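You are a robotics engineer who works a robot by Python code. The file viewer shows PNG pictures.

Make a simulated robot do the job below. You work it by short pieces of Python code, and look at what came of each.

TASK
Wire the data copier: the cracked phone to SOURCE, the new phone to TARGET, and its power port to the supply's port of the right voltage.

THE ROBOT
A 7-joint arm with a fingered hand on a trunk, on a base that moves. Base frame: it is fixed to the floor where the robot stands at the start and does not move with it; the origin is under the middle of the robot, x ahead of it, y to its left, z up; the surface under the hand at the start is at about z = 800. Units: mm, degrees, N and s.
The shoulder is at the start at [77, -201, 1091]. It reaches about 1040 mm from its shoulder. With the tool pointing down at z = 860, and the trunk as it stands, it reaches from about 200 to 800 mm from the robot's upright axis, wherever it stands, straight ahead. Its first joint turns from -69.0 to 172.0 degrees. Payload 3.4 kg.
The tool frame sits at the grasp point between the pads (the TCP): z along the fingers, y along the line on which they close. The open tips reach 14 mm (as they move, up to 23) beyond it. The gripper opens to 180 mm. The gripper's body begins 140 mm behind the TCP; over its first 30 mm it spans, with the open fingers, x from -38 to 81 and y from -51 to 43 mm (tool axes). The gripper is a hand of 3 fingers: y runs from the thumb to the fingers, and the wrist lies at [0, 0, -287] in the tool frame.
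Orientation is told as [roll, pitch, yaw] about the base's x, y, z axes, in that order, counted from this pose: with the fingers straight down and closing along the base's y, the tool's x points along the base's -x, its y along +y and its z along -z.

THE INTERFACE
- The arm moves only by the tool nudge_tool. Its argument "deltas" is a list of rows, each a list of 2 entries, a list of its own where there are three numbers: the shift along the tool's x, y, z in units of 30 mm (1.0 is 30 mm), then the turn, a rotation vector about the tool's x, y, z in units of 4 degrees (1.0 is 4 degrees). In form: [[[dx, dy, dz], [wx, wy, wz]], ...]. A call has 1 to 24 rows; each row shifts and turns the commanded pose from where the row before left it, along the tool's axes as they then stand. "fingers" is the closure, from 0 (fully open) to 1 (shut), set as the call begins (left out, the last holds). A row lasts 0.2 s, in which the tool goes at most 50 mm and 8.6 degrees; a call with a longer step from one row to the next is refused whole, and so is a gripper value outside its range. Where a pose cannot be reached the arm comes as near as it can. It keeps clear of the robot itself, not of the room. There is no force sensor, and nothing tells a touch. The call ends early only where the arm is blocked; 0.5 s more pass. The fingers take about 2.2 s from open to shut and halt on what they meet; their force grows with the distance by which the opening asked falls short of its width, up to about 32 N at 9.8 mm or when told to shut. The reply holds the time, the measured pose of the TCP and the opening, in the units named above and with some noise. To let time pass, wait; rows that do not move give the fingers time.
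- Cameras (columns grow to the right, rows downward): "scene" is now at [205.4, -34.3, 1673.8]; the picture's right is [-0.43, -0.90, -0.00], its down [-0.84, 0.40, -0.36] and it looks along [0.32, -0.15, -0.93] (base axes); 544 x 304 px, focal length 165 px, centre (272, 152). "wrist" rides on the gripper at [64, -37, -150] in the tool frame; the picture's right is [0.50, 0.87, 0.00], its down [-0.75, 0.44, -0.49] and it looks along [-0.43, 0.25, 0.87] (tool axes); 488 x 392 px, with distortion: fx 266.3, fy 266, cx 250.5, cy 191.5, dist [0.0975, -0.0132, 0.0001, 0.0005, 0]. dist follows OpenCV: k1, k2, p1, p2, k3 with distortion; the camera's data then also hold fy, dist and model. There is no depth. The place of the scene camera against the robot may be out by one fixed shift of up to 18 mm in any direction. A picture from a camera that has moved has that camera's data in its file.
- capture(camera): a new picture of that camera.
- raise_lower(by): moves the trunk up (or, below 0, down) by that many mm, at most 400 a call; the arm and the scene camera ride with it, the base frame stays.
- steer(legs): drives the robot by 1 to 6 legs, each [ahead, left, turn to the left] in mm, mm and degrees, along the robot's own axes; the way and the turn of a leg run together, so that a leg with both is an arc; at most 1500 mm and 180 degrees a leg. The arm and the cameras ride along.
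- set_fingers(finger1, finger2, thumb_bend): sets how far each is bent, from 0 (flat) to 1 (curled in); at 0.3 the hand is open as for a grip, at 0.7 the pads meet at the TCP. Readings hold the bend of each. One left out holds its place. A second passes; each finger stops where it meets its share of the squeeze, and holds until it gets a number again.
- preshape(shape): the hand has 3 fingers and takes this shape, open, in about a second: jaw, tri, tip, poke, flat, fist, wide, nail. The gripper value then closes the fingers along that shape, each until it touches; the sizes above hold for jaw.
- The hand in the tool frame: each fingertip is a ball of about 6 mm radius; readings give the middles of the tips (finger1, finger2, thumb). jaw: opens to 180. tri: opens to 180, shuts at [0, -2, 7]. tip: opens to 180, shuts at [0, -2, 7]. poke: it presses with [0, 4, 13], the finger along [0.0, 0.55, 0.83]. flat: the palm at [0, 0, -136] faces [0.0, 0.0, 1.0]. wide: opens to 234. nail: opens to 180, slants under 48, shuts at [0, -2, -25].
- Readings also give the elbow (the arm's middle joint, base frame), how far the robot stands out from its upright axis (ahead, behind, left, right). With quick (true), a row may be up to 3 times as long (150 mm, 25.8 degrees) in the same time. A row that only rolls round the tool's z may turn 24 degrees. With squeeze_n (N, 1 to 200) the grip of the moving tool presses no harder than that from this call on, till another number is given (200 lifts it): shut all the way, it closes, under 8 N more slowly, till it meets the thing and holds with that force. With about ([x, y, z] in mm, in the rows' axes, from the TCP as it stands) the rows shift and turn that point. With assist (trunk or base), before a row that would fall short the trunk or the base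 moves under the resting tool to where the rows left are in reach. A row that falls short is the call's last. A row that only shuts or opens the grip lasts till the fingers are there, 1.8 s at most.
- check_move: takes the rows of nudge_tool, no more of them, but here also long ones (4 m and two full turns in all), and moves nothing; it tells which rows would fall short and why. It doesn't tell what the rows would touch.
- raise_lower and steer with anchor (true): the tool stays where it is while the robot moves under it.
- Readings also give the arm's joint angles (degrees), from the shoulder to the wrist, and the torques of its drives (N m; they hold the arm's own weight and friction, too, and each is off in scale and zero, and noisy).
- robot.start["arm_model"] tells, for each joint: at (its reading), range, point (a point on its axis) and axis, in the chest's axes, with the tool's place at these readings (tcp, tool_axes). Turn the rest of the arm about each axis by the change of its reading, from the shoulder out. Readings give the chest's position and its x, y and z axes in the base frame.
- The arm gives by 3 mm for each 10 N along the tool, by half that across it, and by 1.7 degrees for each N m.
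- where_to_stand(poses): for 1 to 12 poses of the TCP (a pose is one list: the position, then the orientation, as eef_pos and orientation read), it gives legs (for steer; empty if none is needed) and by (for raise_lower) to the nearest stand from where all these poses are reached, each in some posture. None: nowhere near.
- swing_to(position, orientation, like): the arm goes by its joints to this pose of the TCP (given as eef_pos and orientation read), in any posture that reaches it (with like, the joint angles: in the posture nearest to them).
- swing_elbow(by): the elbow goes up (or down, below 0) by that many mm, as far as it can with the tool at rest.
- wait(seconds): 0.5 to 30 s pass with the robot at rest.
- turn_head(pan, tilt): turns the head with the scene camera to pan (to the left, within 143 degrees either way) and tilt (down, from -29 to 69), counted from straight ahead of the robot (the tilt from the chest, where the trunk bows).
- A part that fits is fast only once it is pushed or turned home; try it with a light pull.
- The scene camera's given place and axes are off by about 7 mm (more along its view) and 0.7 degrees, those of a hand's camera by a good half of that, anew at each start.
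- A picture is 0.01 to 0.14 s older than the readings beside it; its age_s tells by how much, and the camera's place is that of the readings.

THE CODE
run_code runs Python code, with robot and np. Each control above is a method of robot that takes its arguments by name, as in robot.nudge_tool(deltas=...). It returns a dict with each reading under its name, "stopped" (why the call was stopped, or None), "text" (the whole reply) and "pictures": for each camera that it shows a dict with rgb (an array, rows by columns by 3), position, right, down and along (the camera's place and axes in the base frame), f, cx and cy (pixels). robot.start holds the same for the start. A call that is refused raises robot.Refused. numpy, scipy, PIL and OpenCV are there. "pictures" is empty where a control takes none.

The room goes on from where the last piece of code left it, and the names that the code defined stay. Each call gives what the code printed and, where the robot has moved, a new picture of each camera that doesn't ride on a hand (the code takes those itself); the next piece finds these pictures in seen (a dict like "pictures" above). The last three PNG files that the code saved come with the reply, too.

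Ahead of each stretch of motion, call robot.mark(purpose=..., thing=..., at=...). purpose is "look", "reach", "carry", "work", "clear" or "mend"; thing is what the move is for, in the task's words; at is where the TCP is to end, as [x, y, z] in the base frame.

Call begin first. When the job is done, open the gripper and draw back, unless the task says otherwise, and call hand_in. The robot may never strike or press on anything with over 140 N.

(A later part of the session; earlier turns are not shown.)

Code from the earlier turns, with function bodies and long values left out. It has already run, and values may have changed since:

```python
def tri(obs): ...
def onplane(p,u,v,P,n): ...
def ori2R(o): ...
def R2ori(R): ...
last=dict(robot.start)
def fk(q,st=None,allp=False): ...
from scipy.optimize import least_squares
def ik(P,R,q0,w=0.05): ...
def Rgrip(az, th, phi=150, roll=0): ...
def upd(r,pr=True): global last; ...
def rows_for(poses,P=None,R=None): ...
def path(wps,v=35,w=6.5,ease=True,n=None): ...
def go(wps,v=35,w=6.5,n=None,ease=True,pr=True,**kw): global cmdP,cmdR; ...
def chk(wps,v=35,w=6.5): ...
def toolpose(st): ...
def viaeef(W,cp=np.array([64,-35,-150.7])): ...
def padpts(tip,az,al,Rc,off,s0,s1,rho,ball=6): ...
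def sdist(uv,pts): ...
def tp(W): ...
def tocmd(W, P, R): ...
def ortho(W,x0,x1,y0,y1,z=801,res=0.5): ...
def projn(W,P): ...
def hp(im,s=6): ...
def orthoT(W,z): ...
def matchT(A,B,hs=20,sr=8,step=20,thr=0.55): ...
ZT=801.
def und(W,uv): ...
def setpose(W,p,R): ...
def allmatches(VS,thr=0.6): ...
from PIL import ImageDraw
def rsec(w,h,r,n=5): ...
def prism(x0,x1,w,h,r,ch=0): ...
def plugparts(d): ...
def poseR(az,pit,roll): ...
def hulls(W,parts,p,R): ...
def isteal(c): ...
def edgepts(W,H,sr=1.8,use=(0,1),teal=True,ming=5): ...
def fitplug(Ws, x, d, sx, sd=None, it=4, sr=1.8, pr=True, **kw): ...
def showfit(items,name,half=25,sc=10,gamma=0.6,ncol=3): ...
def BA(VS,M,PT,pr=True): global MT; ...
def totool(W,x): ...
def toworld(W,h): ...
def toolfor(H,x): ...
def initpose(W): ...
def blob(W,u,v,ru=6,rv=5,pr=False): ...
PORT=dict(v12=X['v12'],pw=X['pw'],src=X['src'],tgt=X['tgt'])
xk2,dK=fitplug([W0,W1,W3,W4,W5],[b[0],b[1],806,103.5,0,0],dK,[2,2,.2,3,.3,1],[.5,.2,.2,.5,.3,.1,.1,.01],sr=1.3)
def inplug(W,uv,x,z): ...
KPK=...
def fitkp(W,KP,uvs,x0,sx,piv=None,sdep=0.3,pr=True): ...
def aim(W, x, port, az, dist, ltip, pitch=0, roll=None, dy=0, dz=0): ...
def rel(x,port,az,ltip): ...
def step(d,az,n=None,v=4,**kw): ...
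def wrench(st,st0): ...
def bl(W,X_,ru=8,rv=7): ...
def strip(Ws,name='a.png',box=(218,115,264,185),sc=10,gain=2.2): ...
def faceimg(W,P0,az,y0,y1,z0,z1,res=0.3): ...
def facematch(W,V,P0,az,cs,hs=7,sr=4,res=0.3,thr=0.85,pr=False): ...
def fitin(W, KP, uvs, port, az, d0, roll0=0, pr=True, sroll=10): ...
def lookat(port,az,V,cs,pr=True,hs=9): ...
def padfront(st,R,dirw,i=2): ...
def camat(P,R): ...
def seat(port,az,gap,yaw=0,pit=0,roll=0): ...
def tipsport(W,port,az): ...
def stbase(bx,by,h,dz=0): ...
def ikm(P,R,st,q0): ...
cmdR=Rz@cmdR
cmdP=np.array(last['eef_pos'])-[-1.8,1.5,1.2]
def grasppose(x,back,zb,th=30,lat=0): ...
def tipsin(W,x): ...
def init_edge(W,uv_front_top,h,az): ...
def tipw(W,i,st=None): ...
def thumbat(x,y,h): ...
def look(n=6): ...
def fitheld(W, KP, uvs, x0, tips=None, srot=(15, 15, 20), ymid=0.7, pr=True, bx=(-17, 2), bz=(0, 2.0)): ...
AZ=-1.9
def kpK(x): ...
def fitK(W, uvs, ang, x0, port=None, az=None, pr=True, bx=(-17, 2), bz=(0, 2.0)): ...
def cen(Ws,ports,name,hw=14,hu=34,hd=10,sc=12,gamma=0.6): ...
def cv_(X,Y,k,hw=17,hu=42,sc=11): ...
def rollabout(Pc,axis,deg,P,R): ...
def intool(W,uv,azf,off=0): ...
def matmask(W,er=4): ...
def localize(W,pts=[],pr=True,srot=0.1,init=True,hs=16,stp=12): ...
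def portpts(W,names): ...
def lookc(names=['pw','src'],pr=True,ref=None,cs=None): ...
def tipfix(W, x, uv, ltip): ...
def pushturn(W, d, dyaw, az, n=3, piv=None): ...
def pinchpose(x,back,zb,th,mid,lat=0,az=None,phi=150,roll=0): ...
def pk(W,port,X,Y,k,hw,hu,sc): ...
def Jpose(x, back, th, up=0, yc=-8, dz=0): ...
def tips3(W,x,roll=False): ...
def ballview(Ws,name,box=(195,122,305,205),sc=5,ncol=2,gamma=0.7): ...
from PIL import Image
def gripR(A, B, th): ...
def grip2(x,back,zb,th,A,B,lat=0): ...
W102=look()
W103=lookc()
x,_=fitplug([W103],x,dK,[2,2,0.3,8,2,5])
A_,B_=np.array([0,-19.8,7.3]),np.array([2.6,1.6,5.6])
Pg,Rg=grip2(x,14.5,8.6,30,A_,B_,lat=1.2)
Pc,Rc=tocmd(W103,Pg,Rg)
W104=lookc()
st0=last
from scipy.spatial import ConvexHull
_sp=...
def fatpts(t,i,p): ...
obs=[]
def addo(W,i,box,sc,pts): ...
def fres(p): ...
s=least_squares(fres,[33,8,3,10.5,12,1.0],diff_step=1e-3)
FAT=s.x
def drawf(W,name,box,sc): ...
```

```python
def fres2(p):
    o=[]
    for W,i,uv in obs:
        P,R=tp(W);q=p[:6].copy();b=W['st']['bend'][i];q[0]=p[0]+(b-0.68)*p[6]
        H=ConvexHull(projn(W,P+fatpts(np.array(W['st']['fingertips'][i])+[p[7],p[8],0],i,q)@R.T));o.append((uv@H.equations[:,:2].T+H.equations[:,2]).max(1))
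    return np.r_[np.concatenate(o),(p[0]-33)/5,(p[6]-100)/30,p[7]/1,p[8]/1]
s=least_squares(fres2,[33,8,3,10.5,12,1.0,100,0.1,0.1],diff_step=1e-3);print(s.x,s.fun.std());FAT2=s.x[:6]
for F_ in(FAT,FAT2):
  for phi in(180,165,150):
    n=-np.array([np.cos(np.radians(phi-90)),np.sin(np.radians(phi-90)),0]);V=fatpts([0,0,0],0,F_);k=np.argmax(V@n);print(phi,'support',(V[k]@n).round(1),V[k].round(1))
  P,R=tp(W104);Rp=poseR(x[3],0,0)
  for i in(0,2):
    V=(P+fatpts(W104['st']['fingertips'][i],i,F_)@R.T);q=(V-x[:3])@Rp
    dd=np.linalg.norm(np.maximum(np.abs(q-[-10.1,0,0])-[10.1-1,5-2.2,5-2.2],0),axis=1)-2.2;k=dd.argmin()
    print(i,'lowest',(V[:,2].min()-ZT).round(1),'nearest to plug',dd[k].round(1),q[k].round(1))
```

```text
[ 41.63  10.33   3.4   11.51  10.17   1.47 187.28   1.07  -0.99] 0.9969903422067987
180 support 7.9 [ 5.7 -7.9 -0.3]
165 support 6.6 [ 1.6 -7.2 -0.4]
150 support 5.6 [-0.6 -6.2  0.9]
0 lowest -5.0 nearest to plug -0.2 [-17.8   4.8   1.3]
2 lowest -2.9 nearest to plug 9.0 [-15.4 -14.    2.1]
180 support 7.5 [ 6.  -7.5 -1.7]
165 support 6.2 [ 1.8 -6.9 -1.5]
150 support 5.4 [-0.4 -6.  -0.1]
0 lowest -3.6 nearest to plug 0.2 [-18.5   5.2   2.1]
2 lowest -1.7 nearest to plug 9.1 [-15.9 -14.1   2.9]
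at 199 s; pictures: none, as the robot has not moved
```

```python
upd(robot.set_fingers(thumb_bend=0.64))
W105=lookc();x2,_=fitplug([W105],x,dK,[1,1,0.2,4,1,3]);tips3(W105,x2)
ballview(['W104','W105'],'a.png',box=(185,110,315,215),sc=5)
```

```text
t 200.8 stop None P [597.7   4.6 813.5] dP [-2.5   1.42 -1.36] dR [ 0.05  0.27 -0.1 ] q [74.2, 57.5, -55.5, 82.2, -93.7, 71.8, 64.7] bend [0.71, 0.0, 0.63] tips [[2.6, 0.7, 5.1], [-120.4, 68.3, -15.3], [-0.3, -21.2, 7.2]]
loc n 246 [-0.44  0.27 -0.   -0.02 -0.13 -0.13] mat res 0.15 pt res [[-0.06, -0.34], [-0.01, -0.04], [-0.01, -0.0], [0.04, 0.08], [0.07, 0.04], [0.09, 0.13], [0.03, 0.27]] vs cmd [-1.6   0.52  0.81]
pose [617.47   4.71 806.    34.81   0.56   8.62] dims [20.27 10.05 10.    2.22  9.35  5.28  5.3   2.65] n [24] rms 0.6
f1,f2,thumb in plug frame [[-15.7, 10.6, 4.1], [83.4, 75.9, 81.7], [-12.8, -11.4, 3.8]] over mat [ 8.9 87.5  8.7]
at 202 s; pictures: scene, a.png
```

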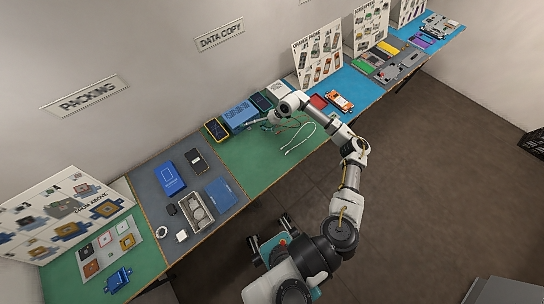

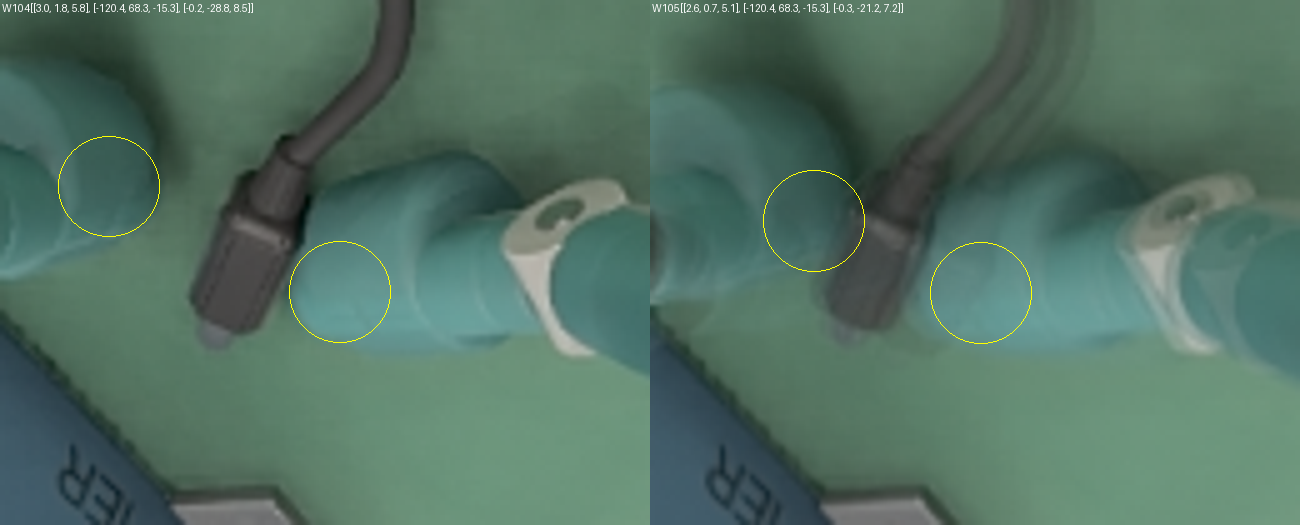

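```python
upd(robot.wait(seconds=0.5))
Fs=[]
for k in range(6):
    W=look(1);Fs.append(W)
strip(Fs,'a.png',box=(200,115,270,190),sc=4,gain=1.8)
upd(robot.wait(seconds=0.5))
```

```text
t 202.7 stop None P [597.7   4.2 813.9] dP [-2.5   1.02 -0.96] dR [-0.02  0.22 -0.15] q [74.2, 57.6, -55.5, 82.2, -93.7, 71.8, 64.7] bend [0.7, 0.0, 0.65] tips [[2.9, 7.4, 7.1], [-120.4, 68.3, -15.3], [-0.3, -13.7, 6.2]]
t 203.8 stop None P [597.7   4.3 813.5] dP [-2.5   1.12 -1.36] dR [ 0.05  0.27 -0.1 ] q [74.2, 57.5, -55.5, 82.2, -93.7, 71.8, 64.7] bend [0.7, 0.0, 0.65] tips [[2.7, 5.9, 7.1], [-120.4, 68.3, -15.3], [0.7, -15.4, 7.3]]
at 204 s; pictures: scene, a.png
```

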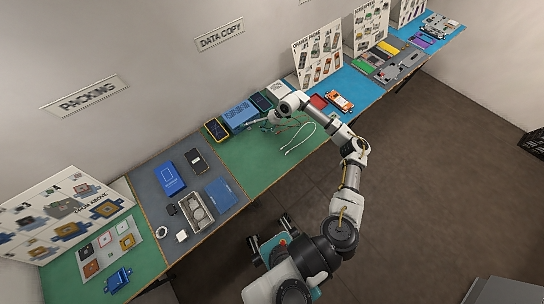

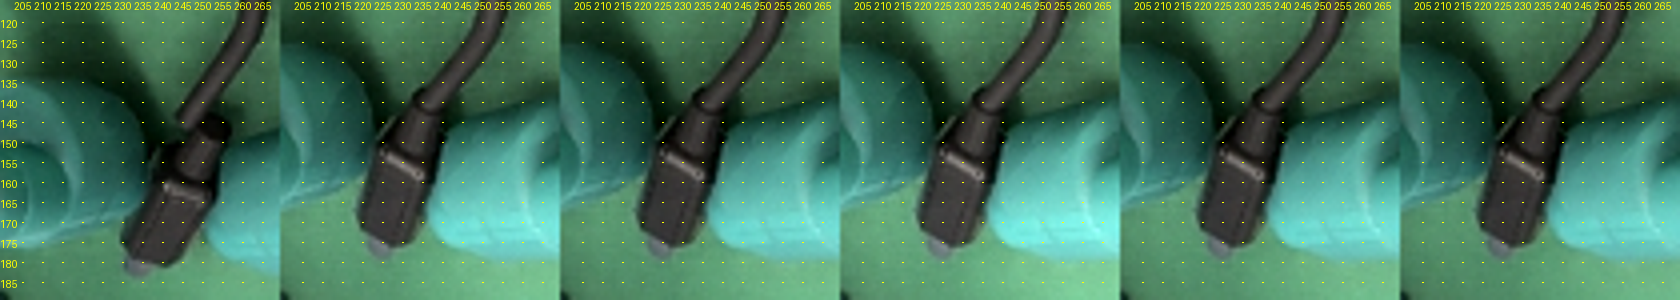

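```python
upd(robot.set_fingers(finger1=0.85,thumb_bend=0.80))
Fs=[look(1) for k in range(6)]
strip(Fs,'a.png',box=(200,115,270,190),sc=4,gain=1.8)
upd(robot.wait(seconds=0.5))
```

```text
t 204.7 stop None P [597.8   4.5 813.6] dP [-2.4   1.32 -1.26] dR [ 0.05  0.27 -0.1 ] q [74.2, 57.5, -55.5, 82.2, -93.7, 71.8, 64.7] bend [0.71, 0.0, 0.65] tips [[1.1, 3.5, 4.4], [-120.4, 68.3, -15.3], [-0.8, -15.0, 6.2]]
t 205.2 stop None P [597.8   4.5 813.6] dP [-2.4   1.32 -1.26] dR [ 0.05  0.27 -0.1 ] q [74.2, 57.5, -55.5, 82.2, -93.7, 71.8, 64.7] bend [0.71, 0.0, 0.65] tips [[1.1, 3.5, 4.4], [-120.4, 68.3, -15.3], [-0.8, -15.0, 6.2]]
at 205 s; pictures: scene, a.png
```

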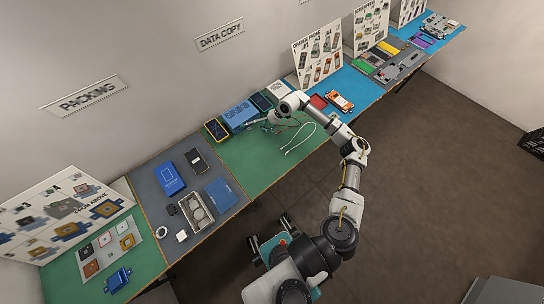

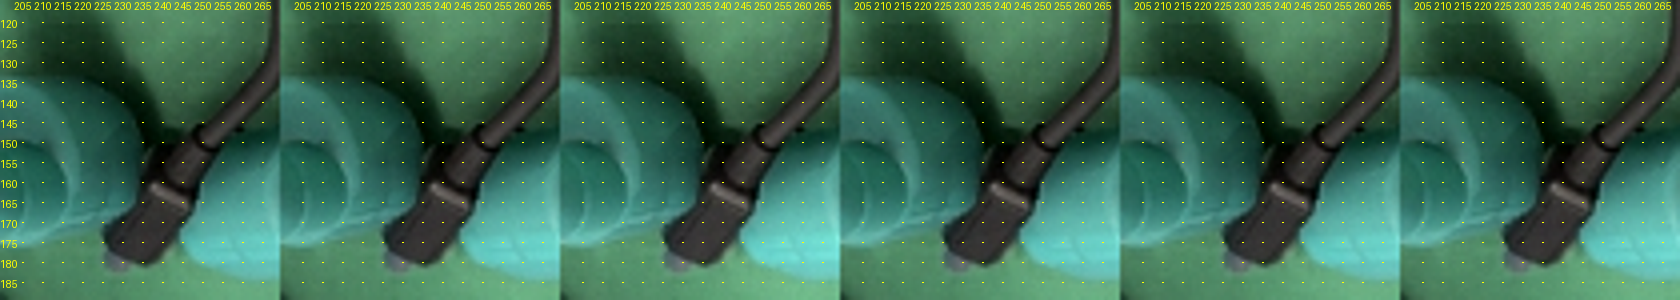

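```python
W106=lookc();x2,_=fitplug([W106],x+np.r_[poseR(x[3],0,0)@[0,3,0],-8,0,0],dK,[2,2,1,8,6,10],sr=2.5);tips3(W106,x2)
showfit([(W106,x2,dK)],'b.png',half=30,sc=12)
ballview(['W104','W106'],'a.png',box=(195,120,285,200),sc=8)
```

```text
loc n 222 [-0.67  0.34 -0.1  -0.05 -0.2  -0.19] mat res 0.14 pt res [[-0.03, -0.37], [0.04, -0.03], [-0.06, 0.04], [0.02, 0.0], [0.05, 0.04], [0.08, 0.1], [0.04, 0.26]] vs cmd [-1.46  0.34  0.4 ]
pose [613.75   7.52 806.46  35.39   1.48  -0.22] dims [20.27 10.05 10.    2.22  9.35  5.28  5.3   2.65] n [28] rms 0.84
f1,f2,thumb in plug frame [[-13.1, 8.8, 4.7], [86.9, 70.4, 79.4], [-11.3, -9.7, 4.2]] over mat [ 9.9 87.1  9.4]
at 205 s; pictures: b.png, a.png
```

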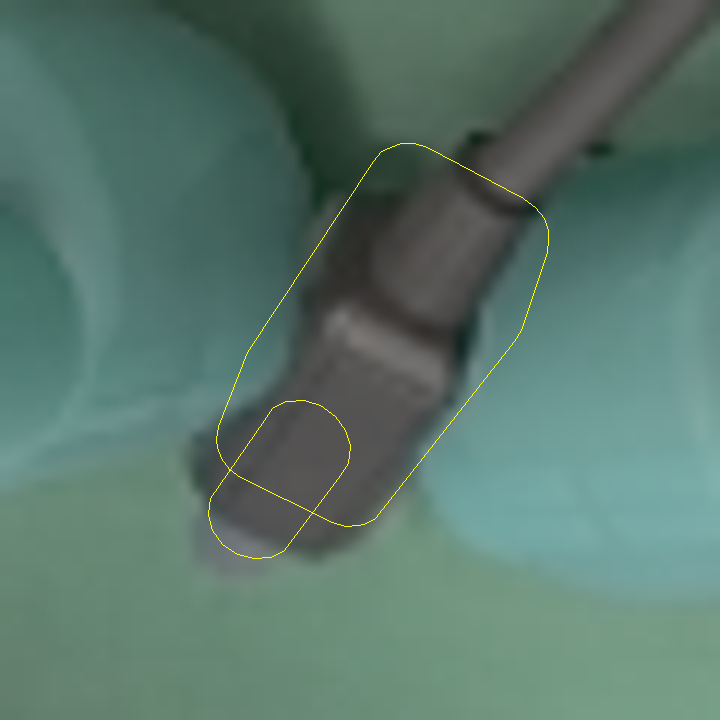

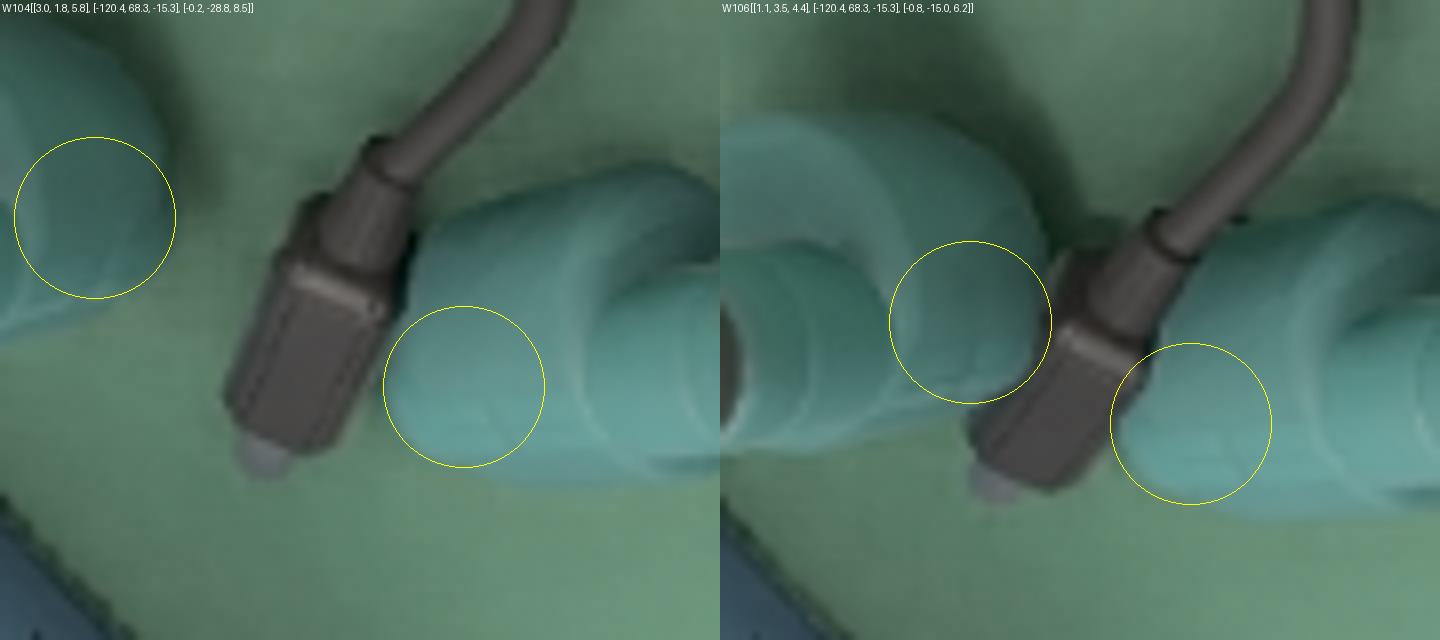

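```python
robot.mark(purpose='reach',thing='power plug for the copier: seat the pinch',at=list(map(float,cmdP+[0,0,-2.5])))
go([(cmdP+[0,0,-2.6],cmdR)],n=4,squeeze_n=2)
W107=lookc();tips3(W107,x2);print(wrench(last,st0))
ballview(['W106','W107'],'a.png',box=(195,120,285,200),sc=8)
```

```text
t 206.1 stop None P [597.9   4.6 811.8] dP [-2.3   1.42 -0.46] dR [ 0.03  0.14 -0.15] q [74.0, 57.6, -55.5, 82.3, -93.7, 71.6, 64.7] bend [0.71, 0.0, 0.65] tips [[2.0, 3.6, 5.6], [-120.4, 68.3, -15.3], [0.1, -16.2, 5.7]]
loc n 234 [-0.64  0.23 -0.09 -0.04 -0.18 -0.16] mat res 0.12 pt res [[-0.1, -0.32], [-0.01, -0.1], [-0.03, 0.04], [0.04, 0.05], [0.05, 0.0], [0.09, 0.07], [0.03, 0.23]] vs cmd [-2.19  0.37  1.93]
f1,f2,thumb in plug frame [[-13.9, 9.4, 2.2], [86.2, 70.8, 78.5], [-12.9, -10.5, 3.2]] over mat [ 7.3 86.2  8.3]
[ 1.12  0.1  -1.99]
at 206 s; pictures: scene, a.png
```

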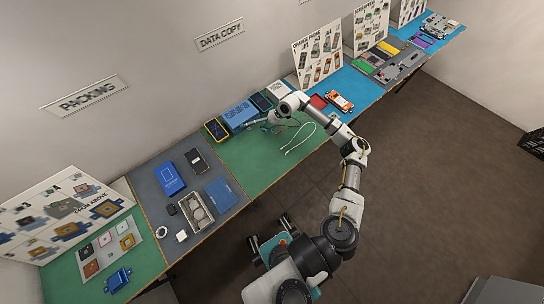

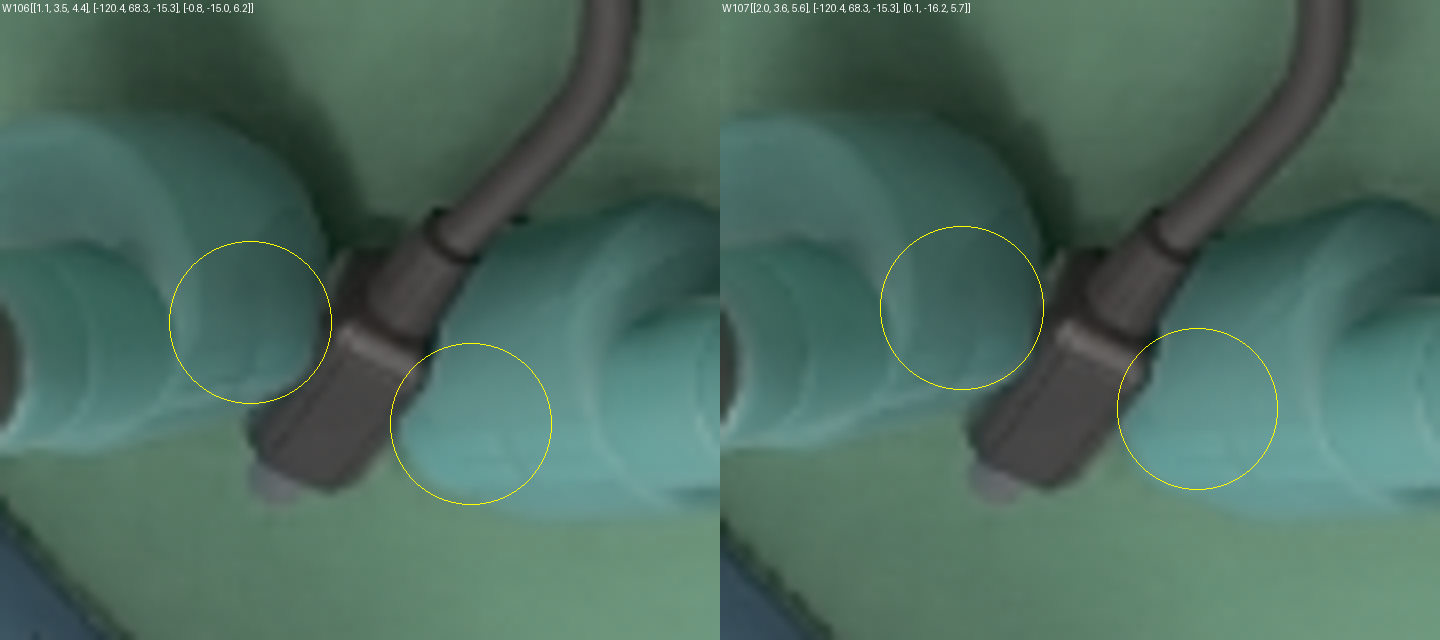

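```python
xa=np.array([615.3,7.6,806,34,0,0.])
Pa,Ra=aim(W107,xa,PORT['pw'],AZ,18,9.35)
Pa=Pa+[0.5,0,1]
robot.mark(purpose='carry',thing='power plug to the copier 12 V IN',at=list(map(float,Pa)))
go([(cmdP+[0,0,0.6],cmdR)],n=2,squeeze_n=9)
go([(cmdP+[0,0,12],cmdR),(Pa,Ra)],v=8,w=5)
W108=lookc();st0=last
ballview(['W107','W108'],'a.png',box=(195,120,285,200),sc=8)
Image.fromarray(W108['rgb'].astype(np.uint8)).resize((976,784),Image.LANCZOS).save('b.png')
```

```text
t 206.6 stop None P [598.    4.5 811.7] dP [-2.2   1.32 -1.16] dR [-0.02  0.22  0.15] q [74.0, 57.6, -55.5, 82.2, -93.7, 71.6, 64.5] bend [0.71, 0.0, 0.65] tips [[2.0, 3.6, 5.6], [-120.4, 68.3, -15.3], [0.1, -16.2, 5.7]]
t 209.2 stop None P [618.4  12.8 848.9] dP [-0.92  2.03  0.59] dR [0.12 0.29 0.05] q [80.8, 53.6, -57.6, 92.3, -115.0, 79.2, 115.4] bend [0.71, 0.0, 0.65] tips [[2.0, 3.6, 5.6], [-120.4, 68.3, -15.3], [0.1, -16.2, 5.7]]
loc n 148 [-0.4   0.48 -0.2  -0.07 -0.14 -0.08] mat res 0.17 pt res [[0.08, -0.03], [-0.04, -0.05], [0.12, -0.01], [0.17, 0.02], [0.22, 0.02], [0.17, 0.05], [0.19, 0.18]] vs cmd [-2.34  0.02  0.87]
at 209 s; pictures: scene, a.png, b.png
```

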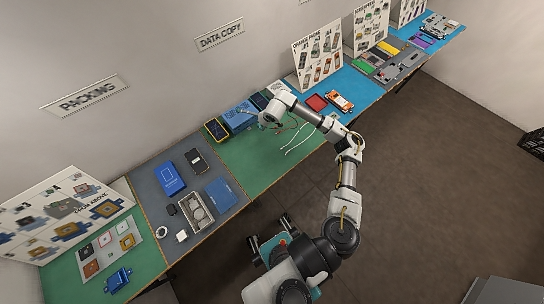

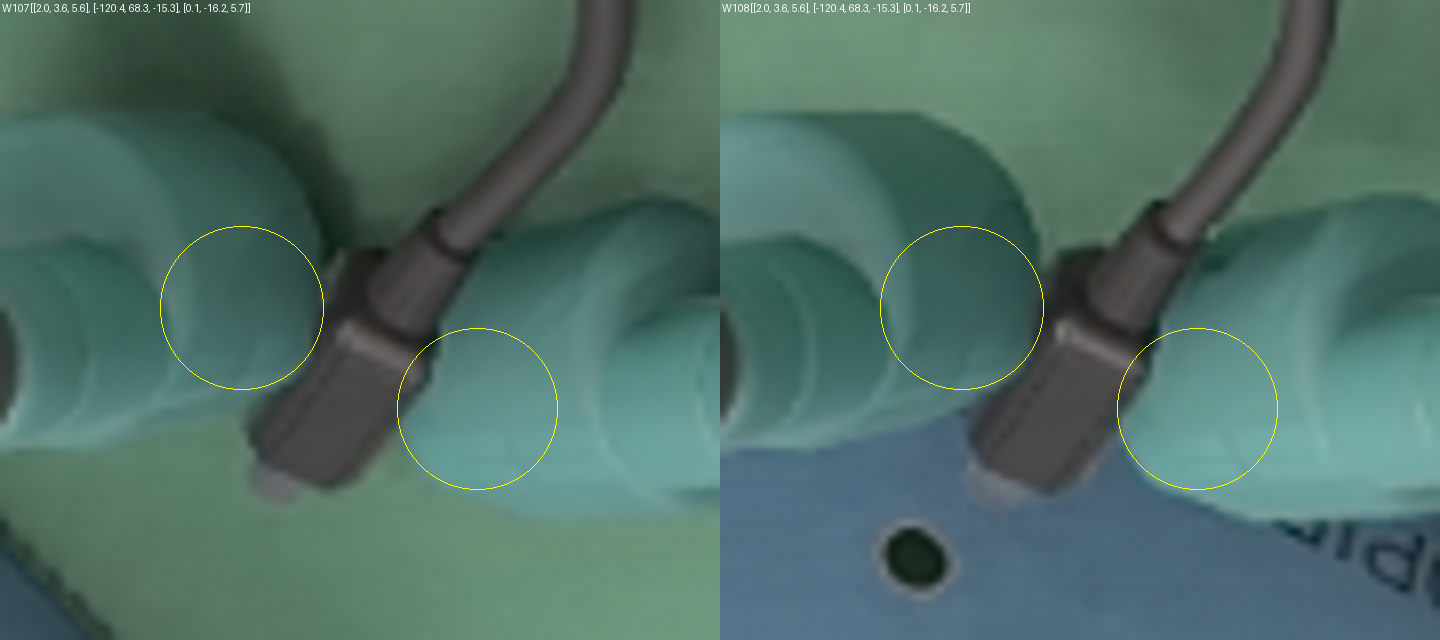

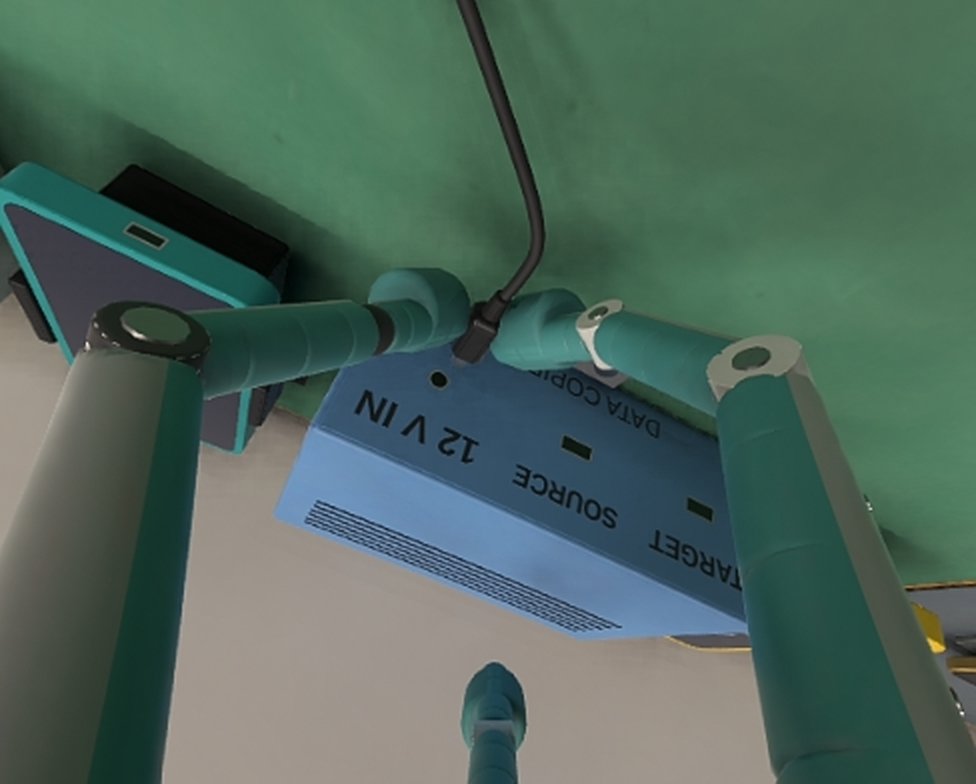

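```python
print(KPK)
strip([W107,W108],'a.png',box=(220,138,264,190),sc=15,gain=2.2)
xb=toworld(W108,totool(W107,xa));print(xb,projn(W108,kpK(xb)[0]),projn(W107,kpK(xa)[0]))
```

```text
[[  0.63   0.     4.6 ]
 [-21.03   0.     4.7 ]
 [-31.17   0.    -0.  ]
 [ 10.59   0.     2.2 ]]
[633.4    4.05 840.98  -1.57  -0.01   0.13] [[229.88 177.98]
 [242.97 161.61]
 [252.31 146.64]
 [225.75 181.82]] [[229.88 177.98]
 [242.97 161.61]
 [252.31 146.64]
 [225.74 181.81]]
at 209 s; pictures: a.png
```

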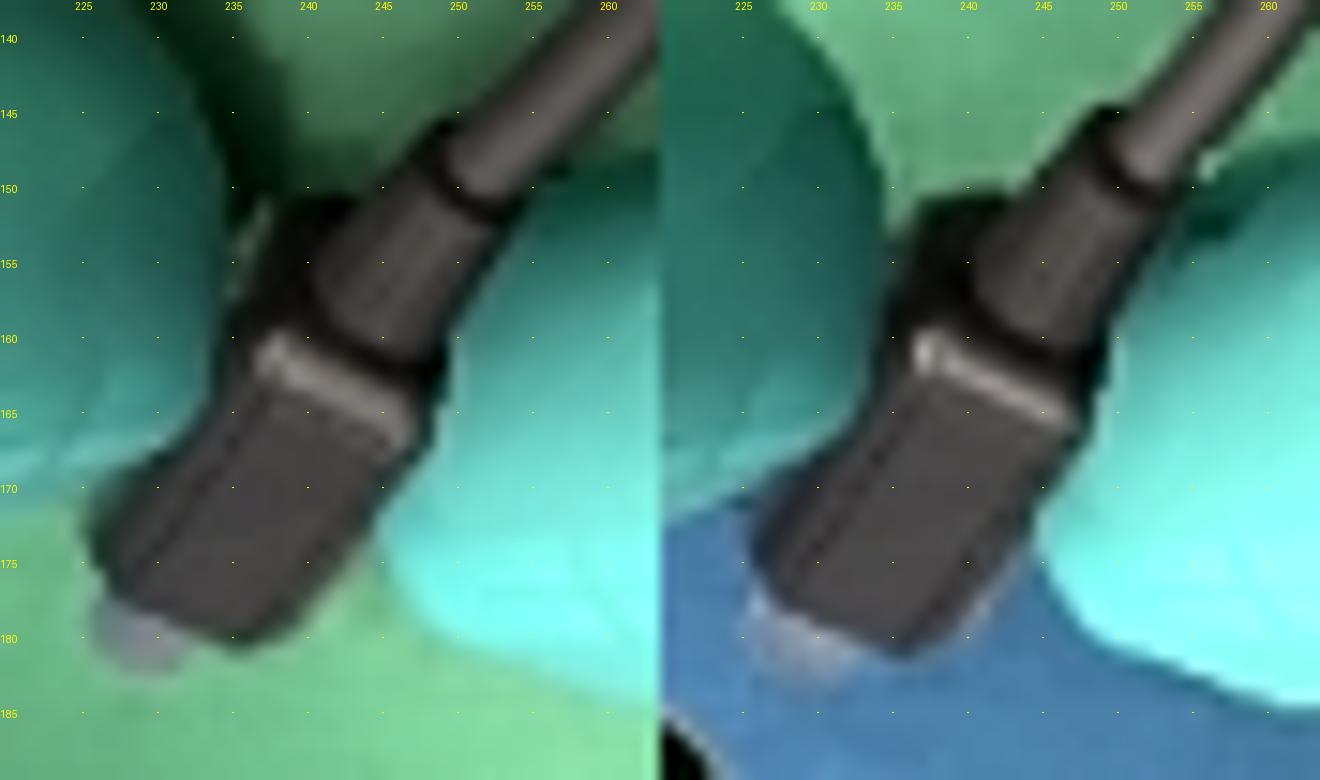

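```python
print(projn(W104,kpK(x)[0]),projn(W103,kpK(x)[0]))
strip([W103,W104],'a.png',box=(218,130,262,182),sc=15,gain=2.2)
xa2=fitK(W107,[(231.3,179.2),(241.9,163.3),(251.8,149.3),(227.8,182)],27,xa,bx=(-14,3),bz=(2.8,1.0))
xb2=fitK(W108,[(231.5,179.6),(241.8,162.7),(251.6,148.3),(228,182.8)],28,xb,bx=(-14,3),bz=(2.8,1.0));rel(xb2,PORT['pw'],AZ,9.35)
```

```text
[[228.3  174.85]
 [236.96 156.  ]
 [244.02 139.7 ]
 [225.94 179.65]] [[231.59 156.75]
 [239.43 136.57]
 [245.96 120.3 ]
 [229.49 162.38]]
plug [615.02   8.84 805.71  36.02  -3.29   2.05] res [-0.26 -0.39  0.55  0.32 -0.43 -0.21  0.05  0.18] balls [array([-15.7,   9.3,   1.4]), array([-15.1, -10.5,   3.1])]  
plug [633.85   5.44 841.01   1.38  -1.76   3.46] res [-0.36 -0.44  0.54  0.28 -0.38 -0.16  0.13  0.23] balls [array([-15.5,   9.3,   1.3]), array([-15.2, -10.4,   3.4])]  
tip rel port (axial,left,up) [-17.22   1.72  -0.33] yaw 3.3 pitch -1.8 roll 3.5
at 209 s; pictures: a.png
```

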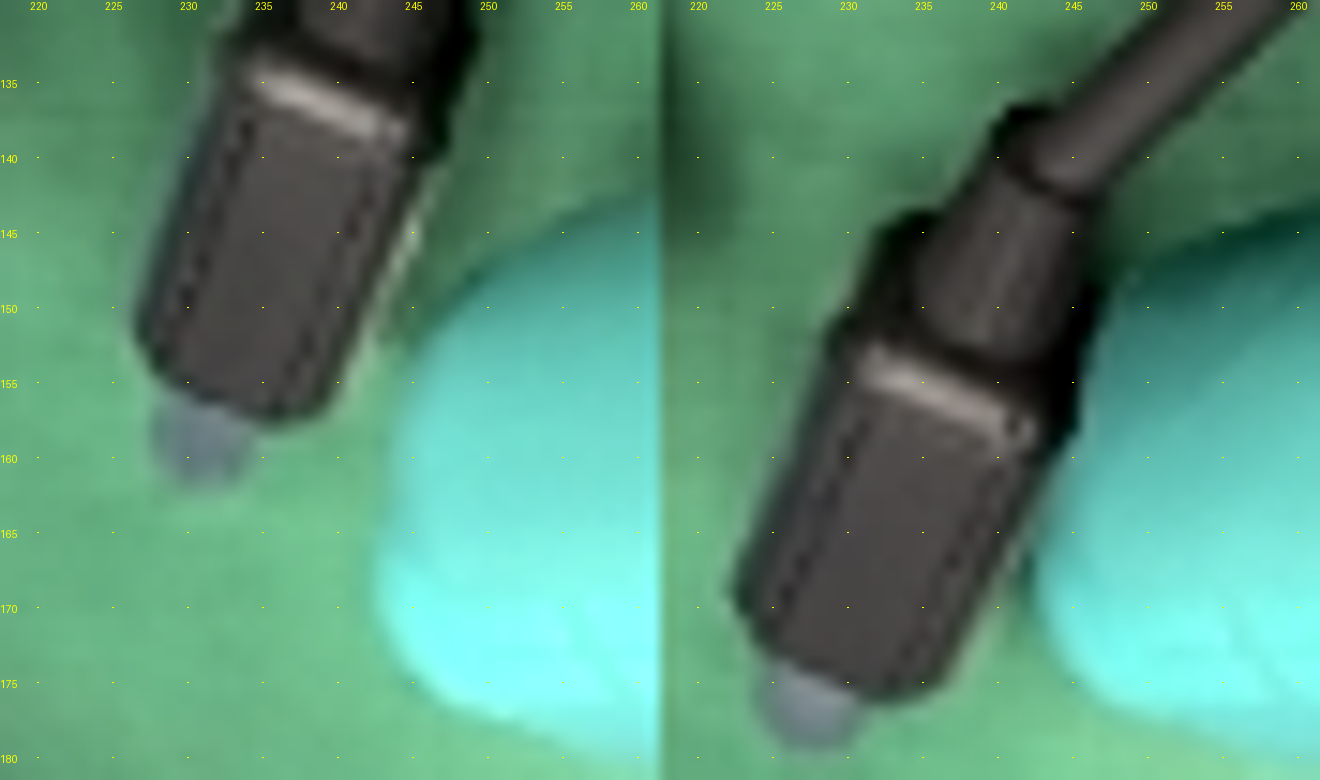

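```python
Pa,Ra=aim(W108,xb2,PORT['pw'],AZ,9,9.35)
go([(Pa,Ra)],n=5,squeeze_n=18)
upd(robot.wait(seconds=0.7))
Fs=[look(1) for k in range(6)]
strip(Fs,'b.png',box=(205,125,275,200),sc=4,gain=1.8)
W109=lookc();st0=last
strip([W108,W109],'a.png',box=(220,138,264,195),sc=15,gain=2.2)
```

```text
t 210.6 stop None P [625.9  11.9 848.7] dP [-1.67  1.62  0.86] dR [0.03 0.45 0.14] q [80.7, 52.8, -57.7, 92.8, -118.0, 79.0, 119.7] bend [0.71, 0.0, 0.65] tips [[2.0, 3.6, 5.6], [-120.4, 68.3, -15.3], [0.1, -16.2, 5.7]]
t 211.3 stop None P [625.9  11.7 848.6] dP [-1.67  1.42  0.76] dR [-0.08  0.26 -0.02] q [80.7, 52.8, -57.7, 92.9, -118.1, 78.9, 119.8] bend [0.71, 0.0, 0.65] tips [[2.0, 3.6, 5.6], [-120.4, 68.3, -15.3], [0.1, -16.2, 5.7]]
loc n 110 [ 0.04  0.43  0.1   0.08 -0.07 -0.04] mat res 0.16 pt res [[0.18, -0.2], [-0.23, -0.07], [0.04, 0.0], [0.1, -0.01], [0.09, -0.01], [0.05, 0.04], [0.02, 0.15]] vs cmd [-2.38  0.14  1.13]
at 211 s; pictures: scene, b.png, a.png
```

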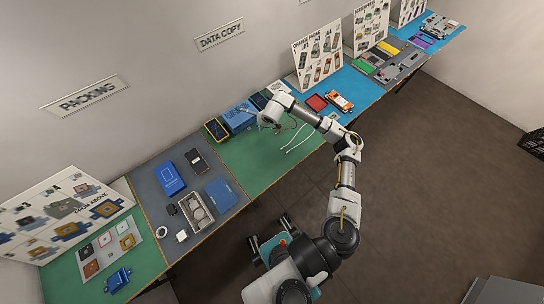

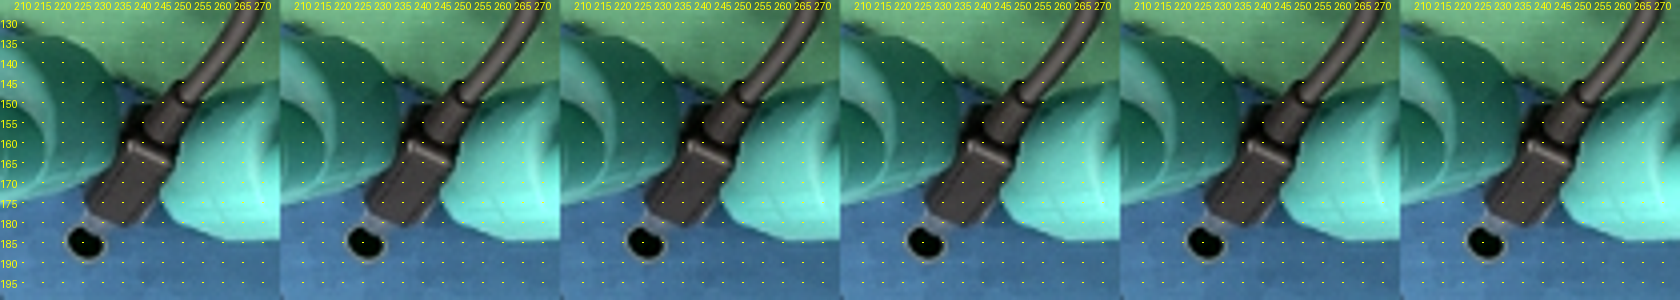

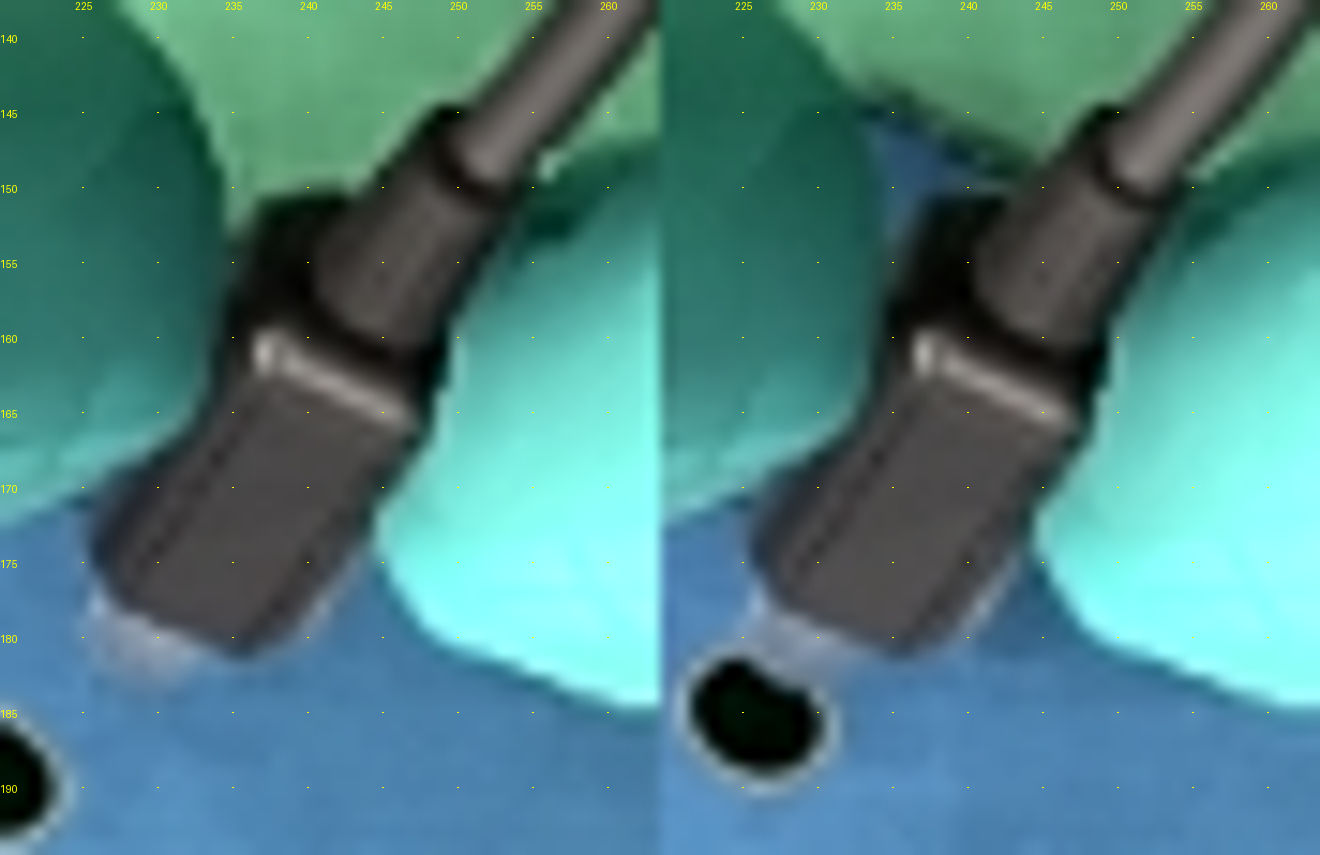

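```python
upd(robot.set_fingers(finger1=0.85,thumb_bend=0.80))
Fs=[look(1) for k in range(6)]
strip(Fs,'b.png',box=(205,125,275,200),sc=4,gain=1.8)
upd(robot.wait(seconds=0.5))
W110=lookc(names=['src']);st0=last
strip([W109,W110],'a.png',box=(220,138,264,195),sc=15,gain=2.2)
```

```text
t 212.2 stop None P [625.9  11.6 848.7] dP [-1.67  1.32  0.86] dR [-0.08  0.26 -0.02] q [80.7, 52.8, -57.7, 92.9, -118.1, 78.9, 119.8] bend [0.71, 0.0, 0.66] tips [[-1.3, 6.1, 4.8], [-120.4, 68.3, -15.3], [-0.2, -12.7, 6.4]]
t 212.9 stop None P [625.9  11.6 848.7] dP [-1.67  1.32  0.86] dR [-0.08  0.26 -0.02] q [80.7, 52.8, -57.7, 92.9, -118.1, 78.9, 119.8] bend [0.71, 0.0, 0.66] tips [[0.7, 6.7, 4.4], [-120.4, 68.3, -15.3], [-0.2, -12.7, 6.4]]
loc n 118 [ 0.    0.33  0.05  0.05 -0.06 -0.03] mat res 0.19 pt res [[-0.2, -0.1], [0.01, -0.01], [0.09, -0.03], [0.08, -0.05], [0.07, 0.02], [0.05, 0.12]] vs cmd [-2.31  0.16  1.13]
at 213 s; pictures: scene, b.png, a.png
```

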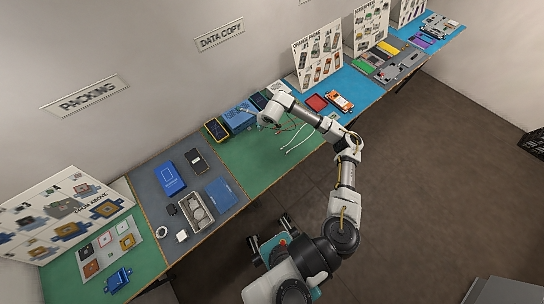

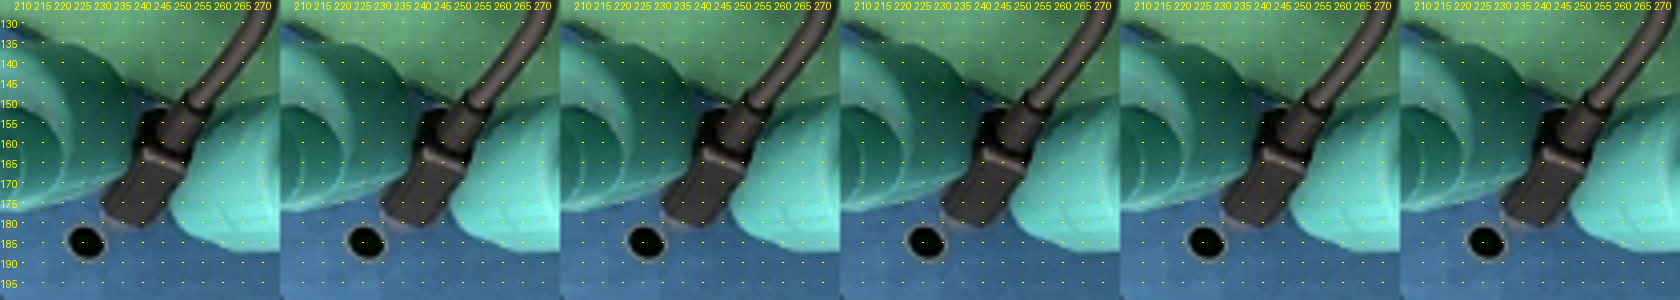

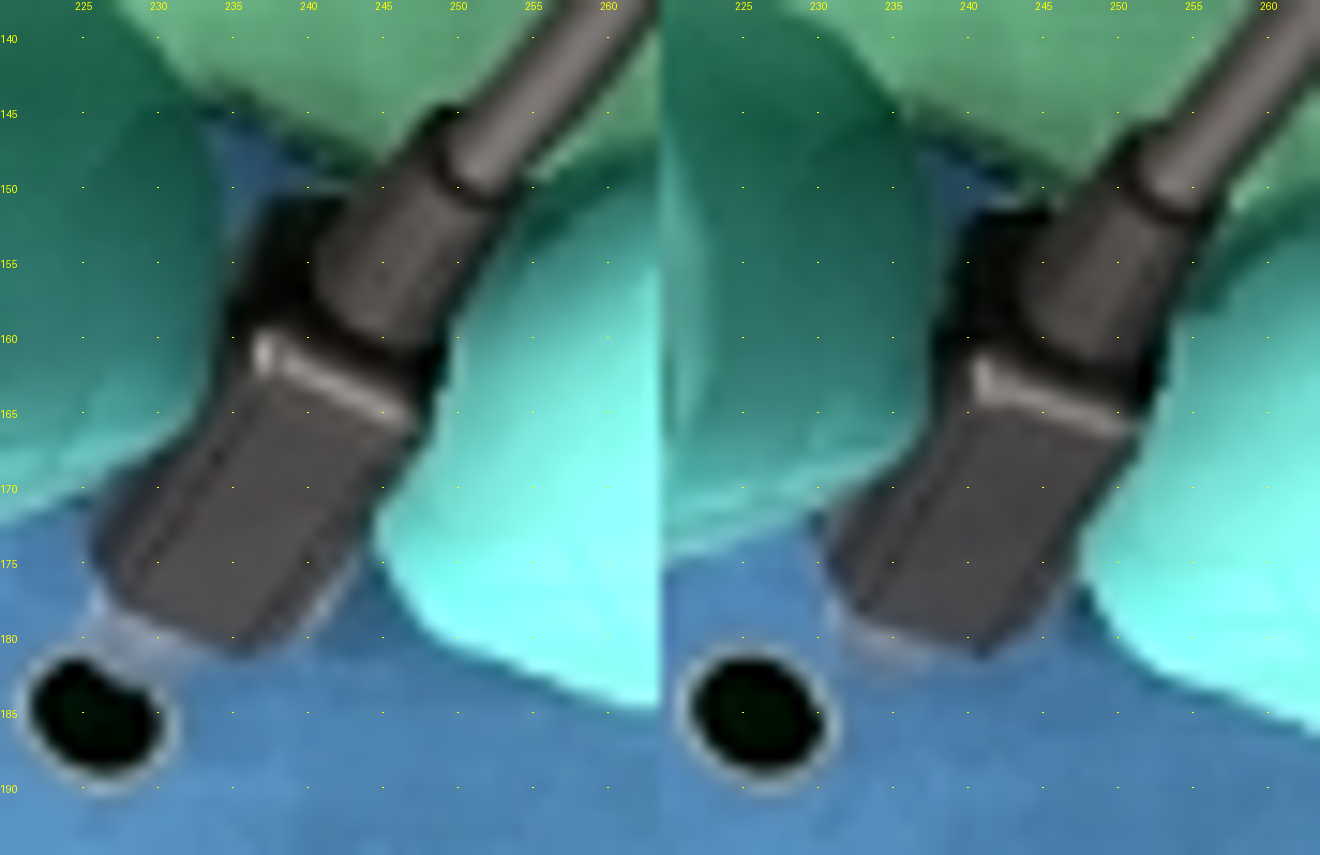

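```python
xc=fitK(W110,[(236.6,180.0),(245.8,164.3),(253.7,149.7),(233.8,182.3)],17,xb2+[8,3,0,-3,-5,0],bx=(-15,2),bz=(2.2,1.0));rel(xc,PORT['pw'],AZ,9.35)
xd=fitK(W109,[(231.5,179.6),(241.8,162.7),(251.6,148.3),(228,182.8)],28,xb2+[8,0,0,-3,0,0],bx=(-15,2),bz=(2.2,1.0));rel(xd,PORT['pw'],AZ,9.35)
xe,_=fitplug([W110],xc,dK,[1,1,1,4,4,6]);rel(xe,PORT['pw'],AZ,9.35)
showfit([(W109,xd,dK),(W110,xc,dK),(W110,xe,dK)],'b.png',half=26,sc=10)
```

```text
plug [640.71   6.79 840.5    0.69  -4.04  -5.64] res [ 0.2  -0.34  0.49  0.4  -0.44 -0.17 -0.23  0.2 ] balls [array([-13.2,   9.9,   4.4]), array([-13.6,  -9.4,   1.3])]  
tip rel port (axial,left,up) [-10.42   3.19  -1.21] yaw 2.6 pitch -4.0 roll -5.6
plug [641.47   3.97 841.57  -2.1   -0.33   3.31] res [-0.37 -0.42  0.52  0.31 -0.37 -0.17  0.13  0.22] balls [array([-15. ,   9.4,   0.9]), array([-14.7, -10.4,   3.1])]  
tip rel port (axial,left,up) [-9.54 -0.06  0.46] yaw -0.2 pitch -0.3 roll 3.3
pose [640.57   6.56 840.12  -0.59 -14.73   4.83] dims [20.27 10.05 10.    2.22  9.35  5.28  5.3   2.65] n [18] rms 0.19
tip rel port (axial,left,up) [-10.83   2.74  -3.31] yaw 1.3 pitch -14.7 roll 4.8
at 213 s; pictures: b.png
```

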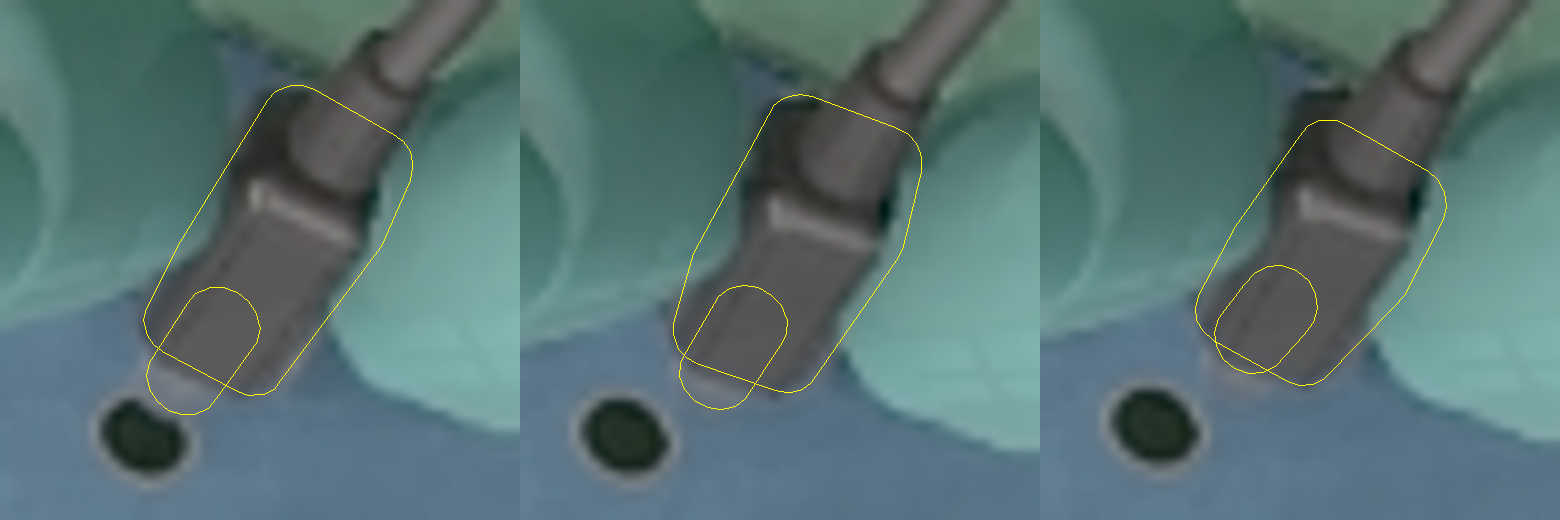

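```python
xc[4]=-5.0
Pa,Ra=aim(W110,xc,PORT['pw'],AZ,3.5,9.35,pitch=0.5)
go([(Pa,Ra)],n=5)
W111=lookc(names=['src']);st0=last
xf=toworld(W111,totool(W110,xc));rel(xf,PORT['pw'],AZ,9.35)
strip([W110,W111],'a.png',box=(220,138,264,195),sc=15,gain=2.2)
showfit([(W111,xf,dK)],'b.png',half=26,sc=10)
```

```text
t 214.3 stop None P [631.6   8.4 845.8] dP [-2.2  0.4 -1. ] dR [-0.09  0.53  0.16] q [78.6, 54.3, -57.2, 96.5, -122.6, 74.8, 125.1] bend [0.71, 0.0, 0.66] tips [[1.3, 5.9, 5.0], [-120.4, 68.3, -15.3], [-0.2, -12.7, 6.4]]
loc n 97 [ 0.03  0.28  0.1   0.06 -0.04 -0.04] mat res 0.17 pt res [[-0.22, -0.14], [0.05, 0.1], [0.07, 0.03], [0.13, 0.0], [0.09, -0.02], [0.06, 0.12]] vs cmd [-1.88 -0.35  1.06]
tip rel port (axial,left,up) [-3.08 -0.38 -0.22] yaw 0.3 pitch 0.2 roll -5.6
at 214 s; pictures: scene, a.png, b.png
```

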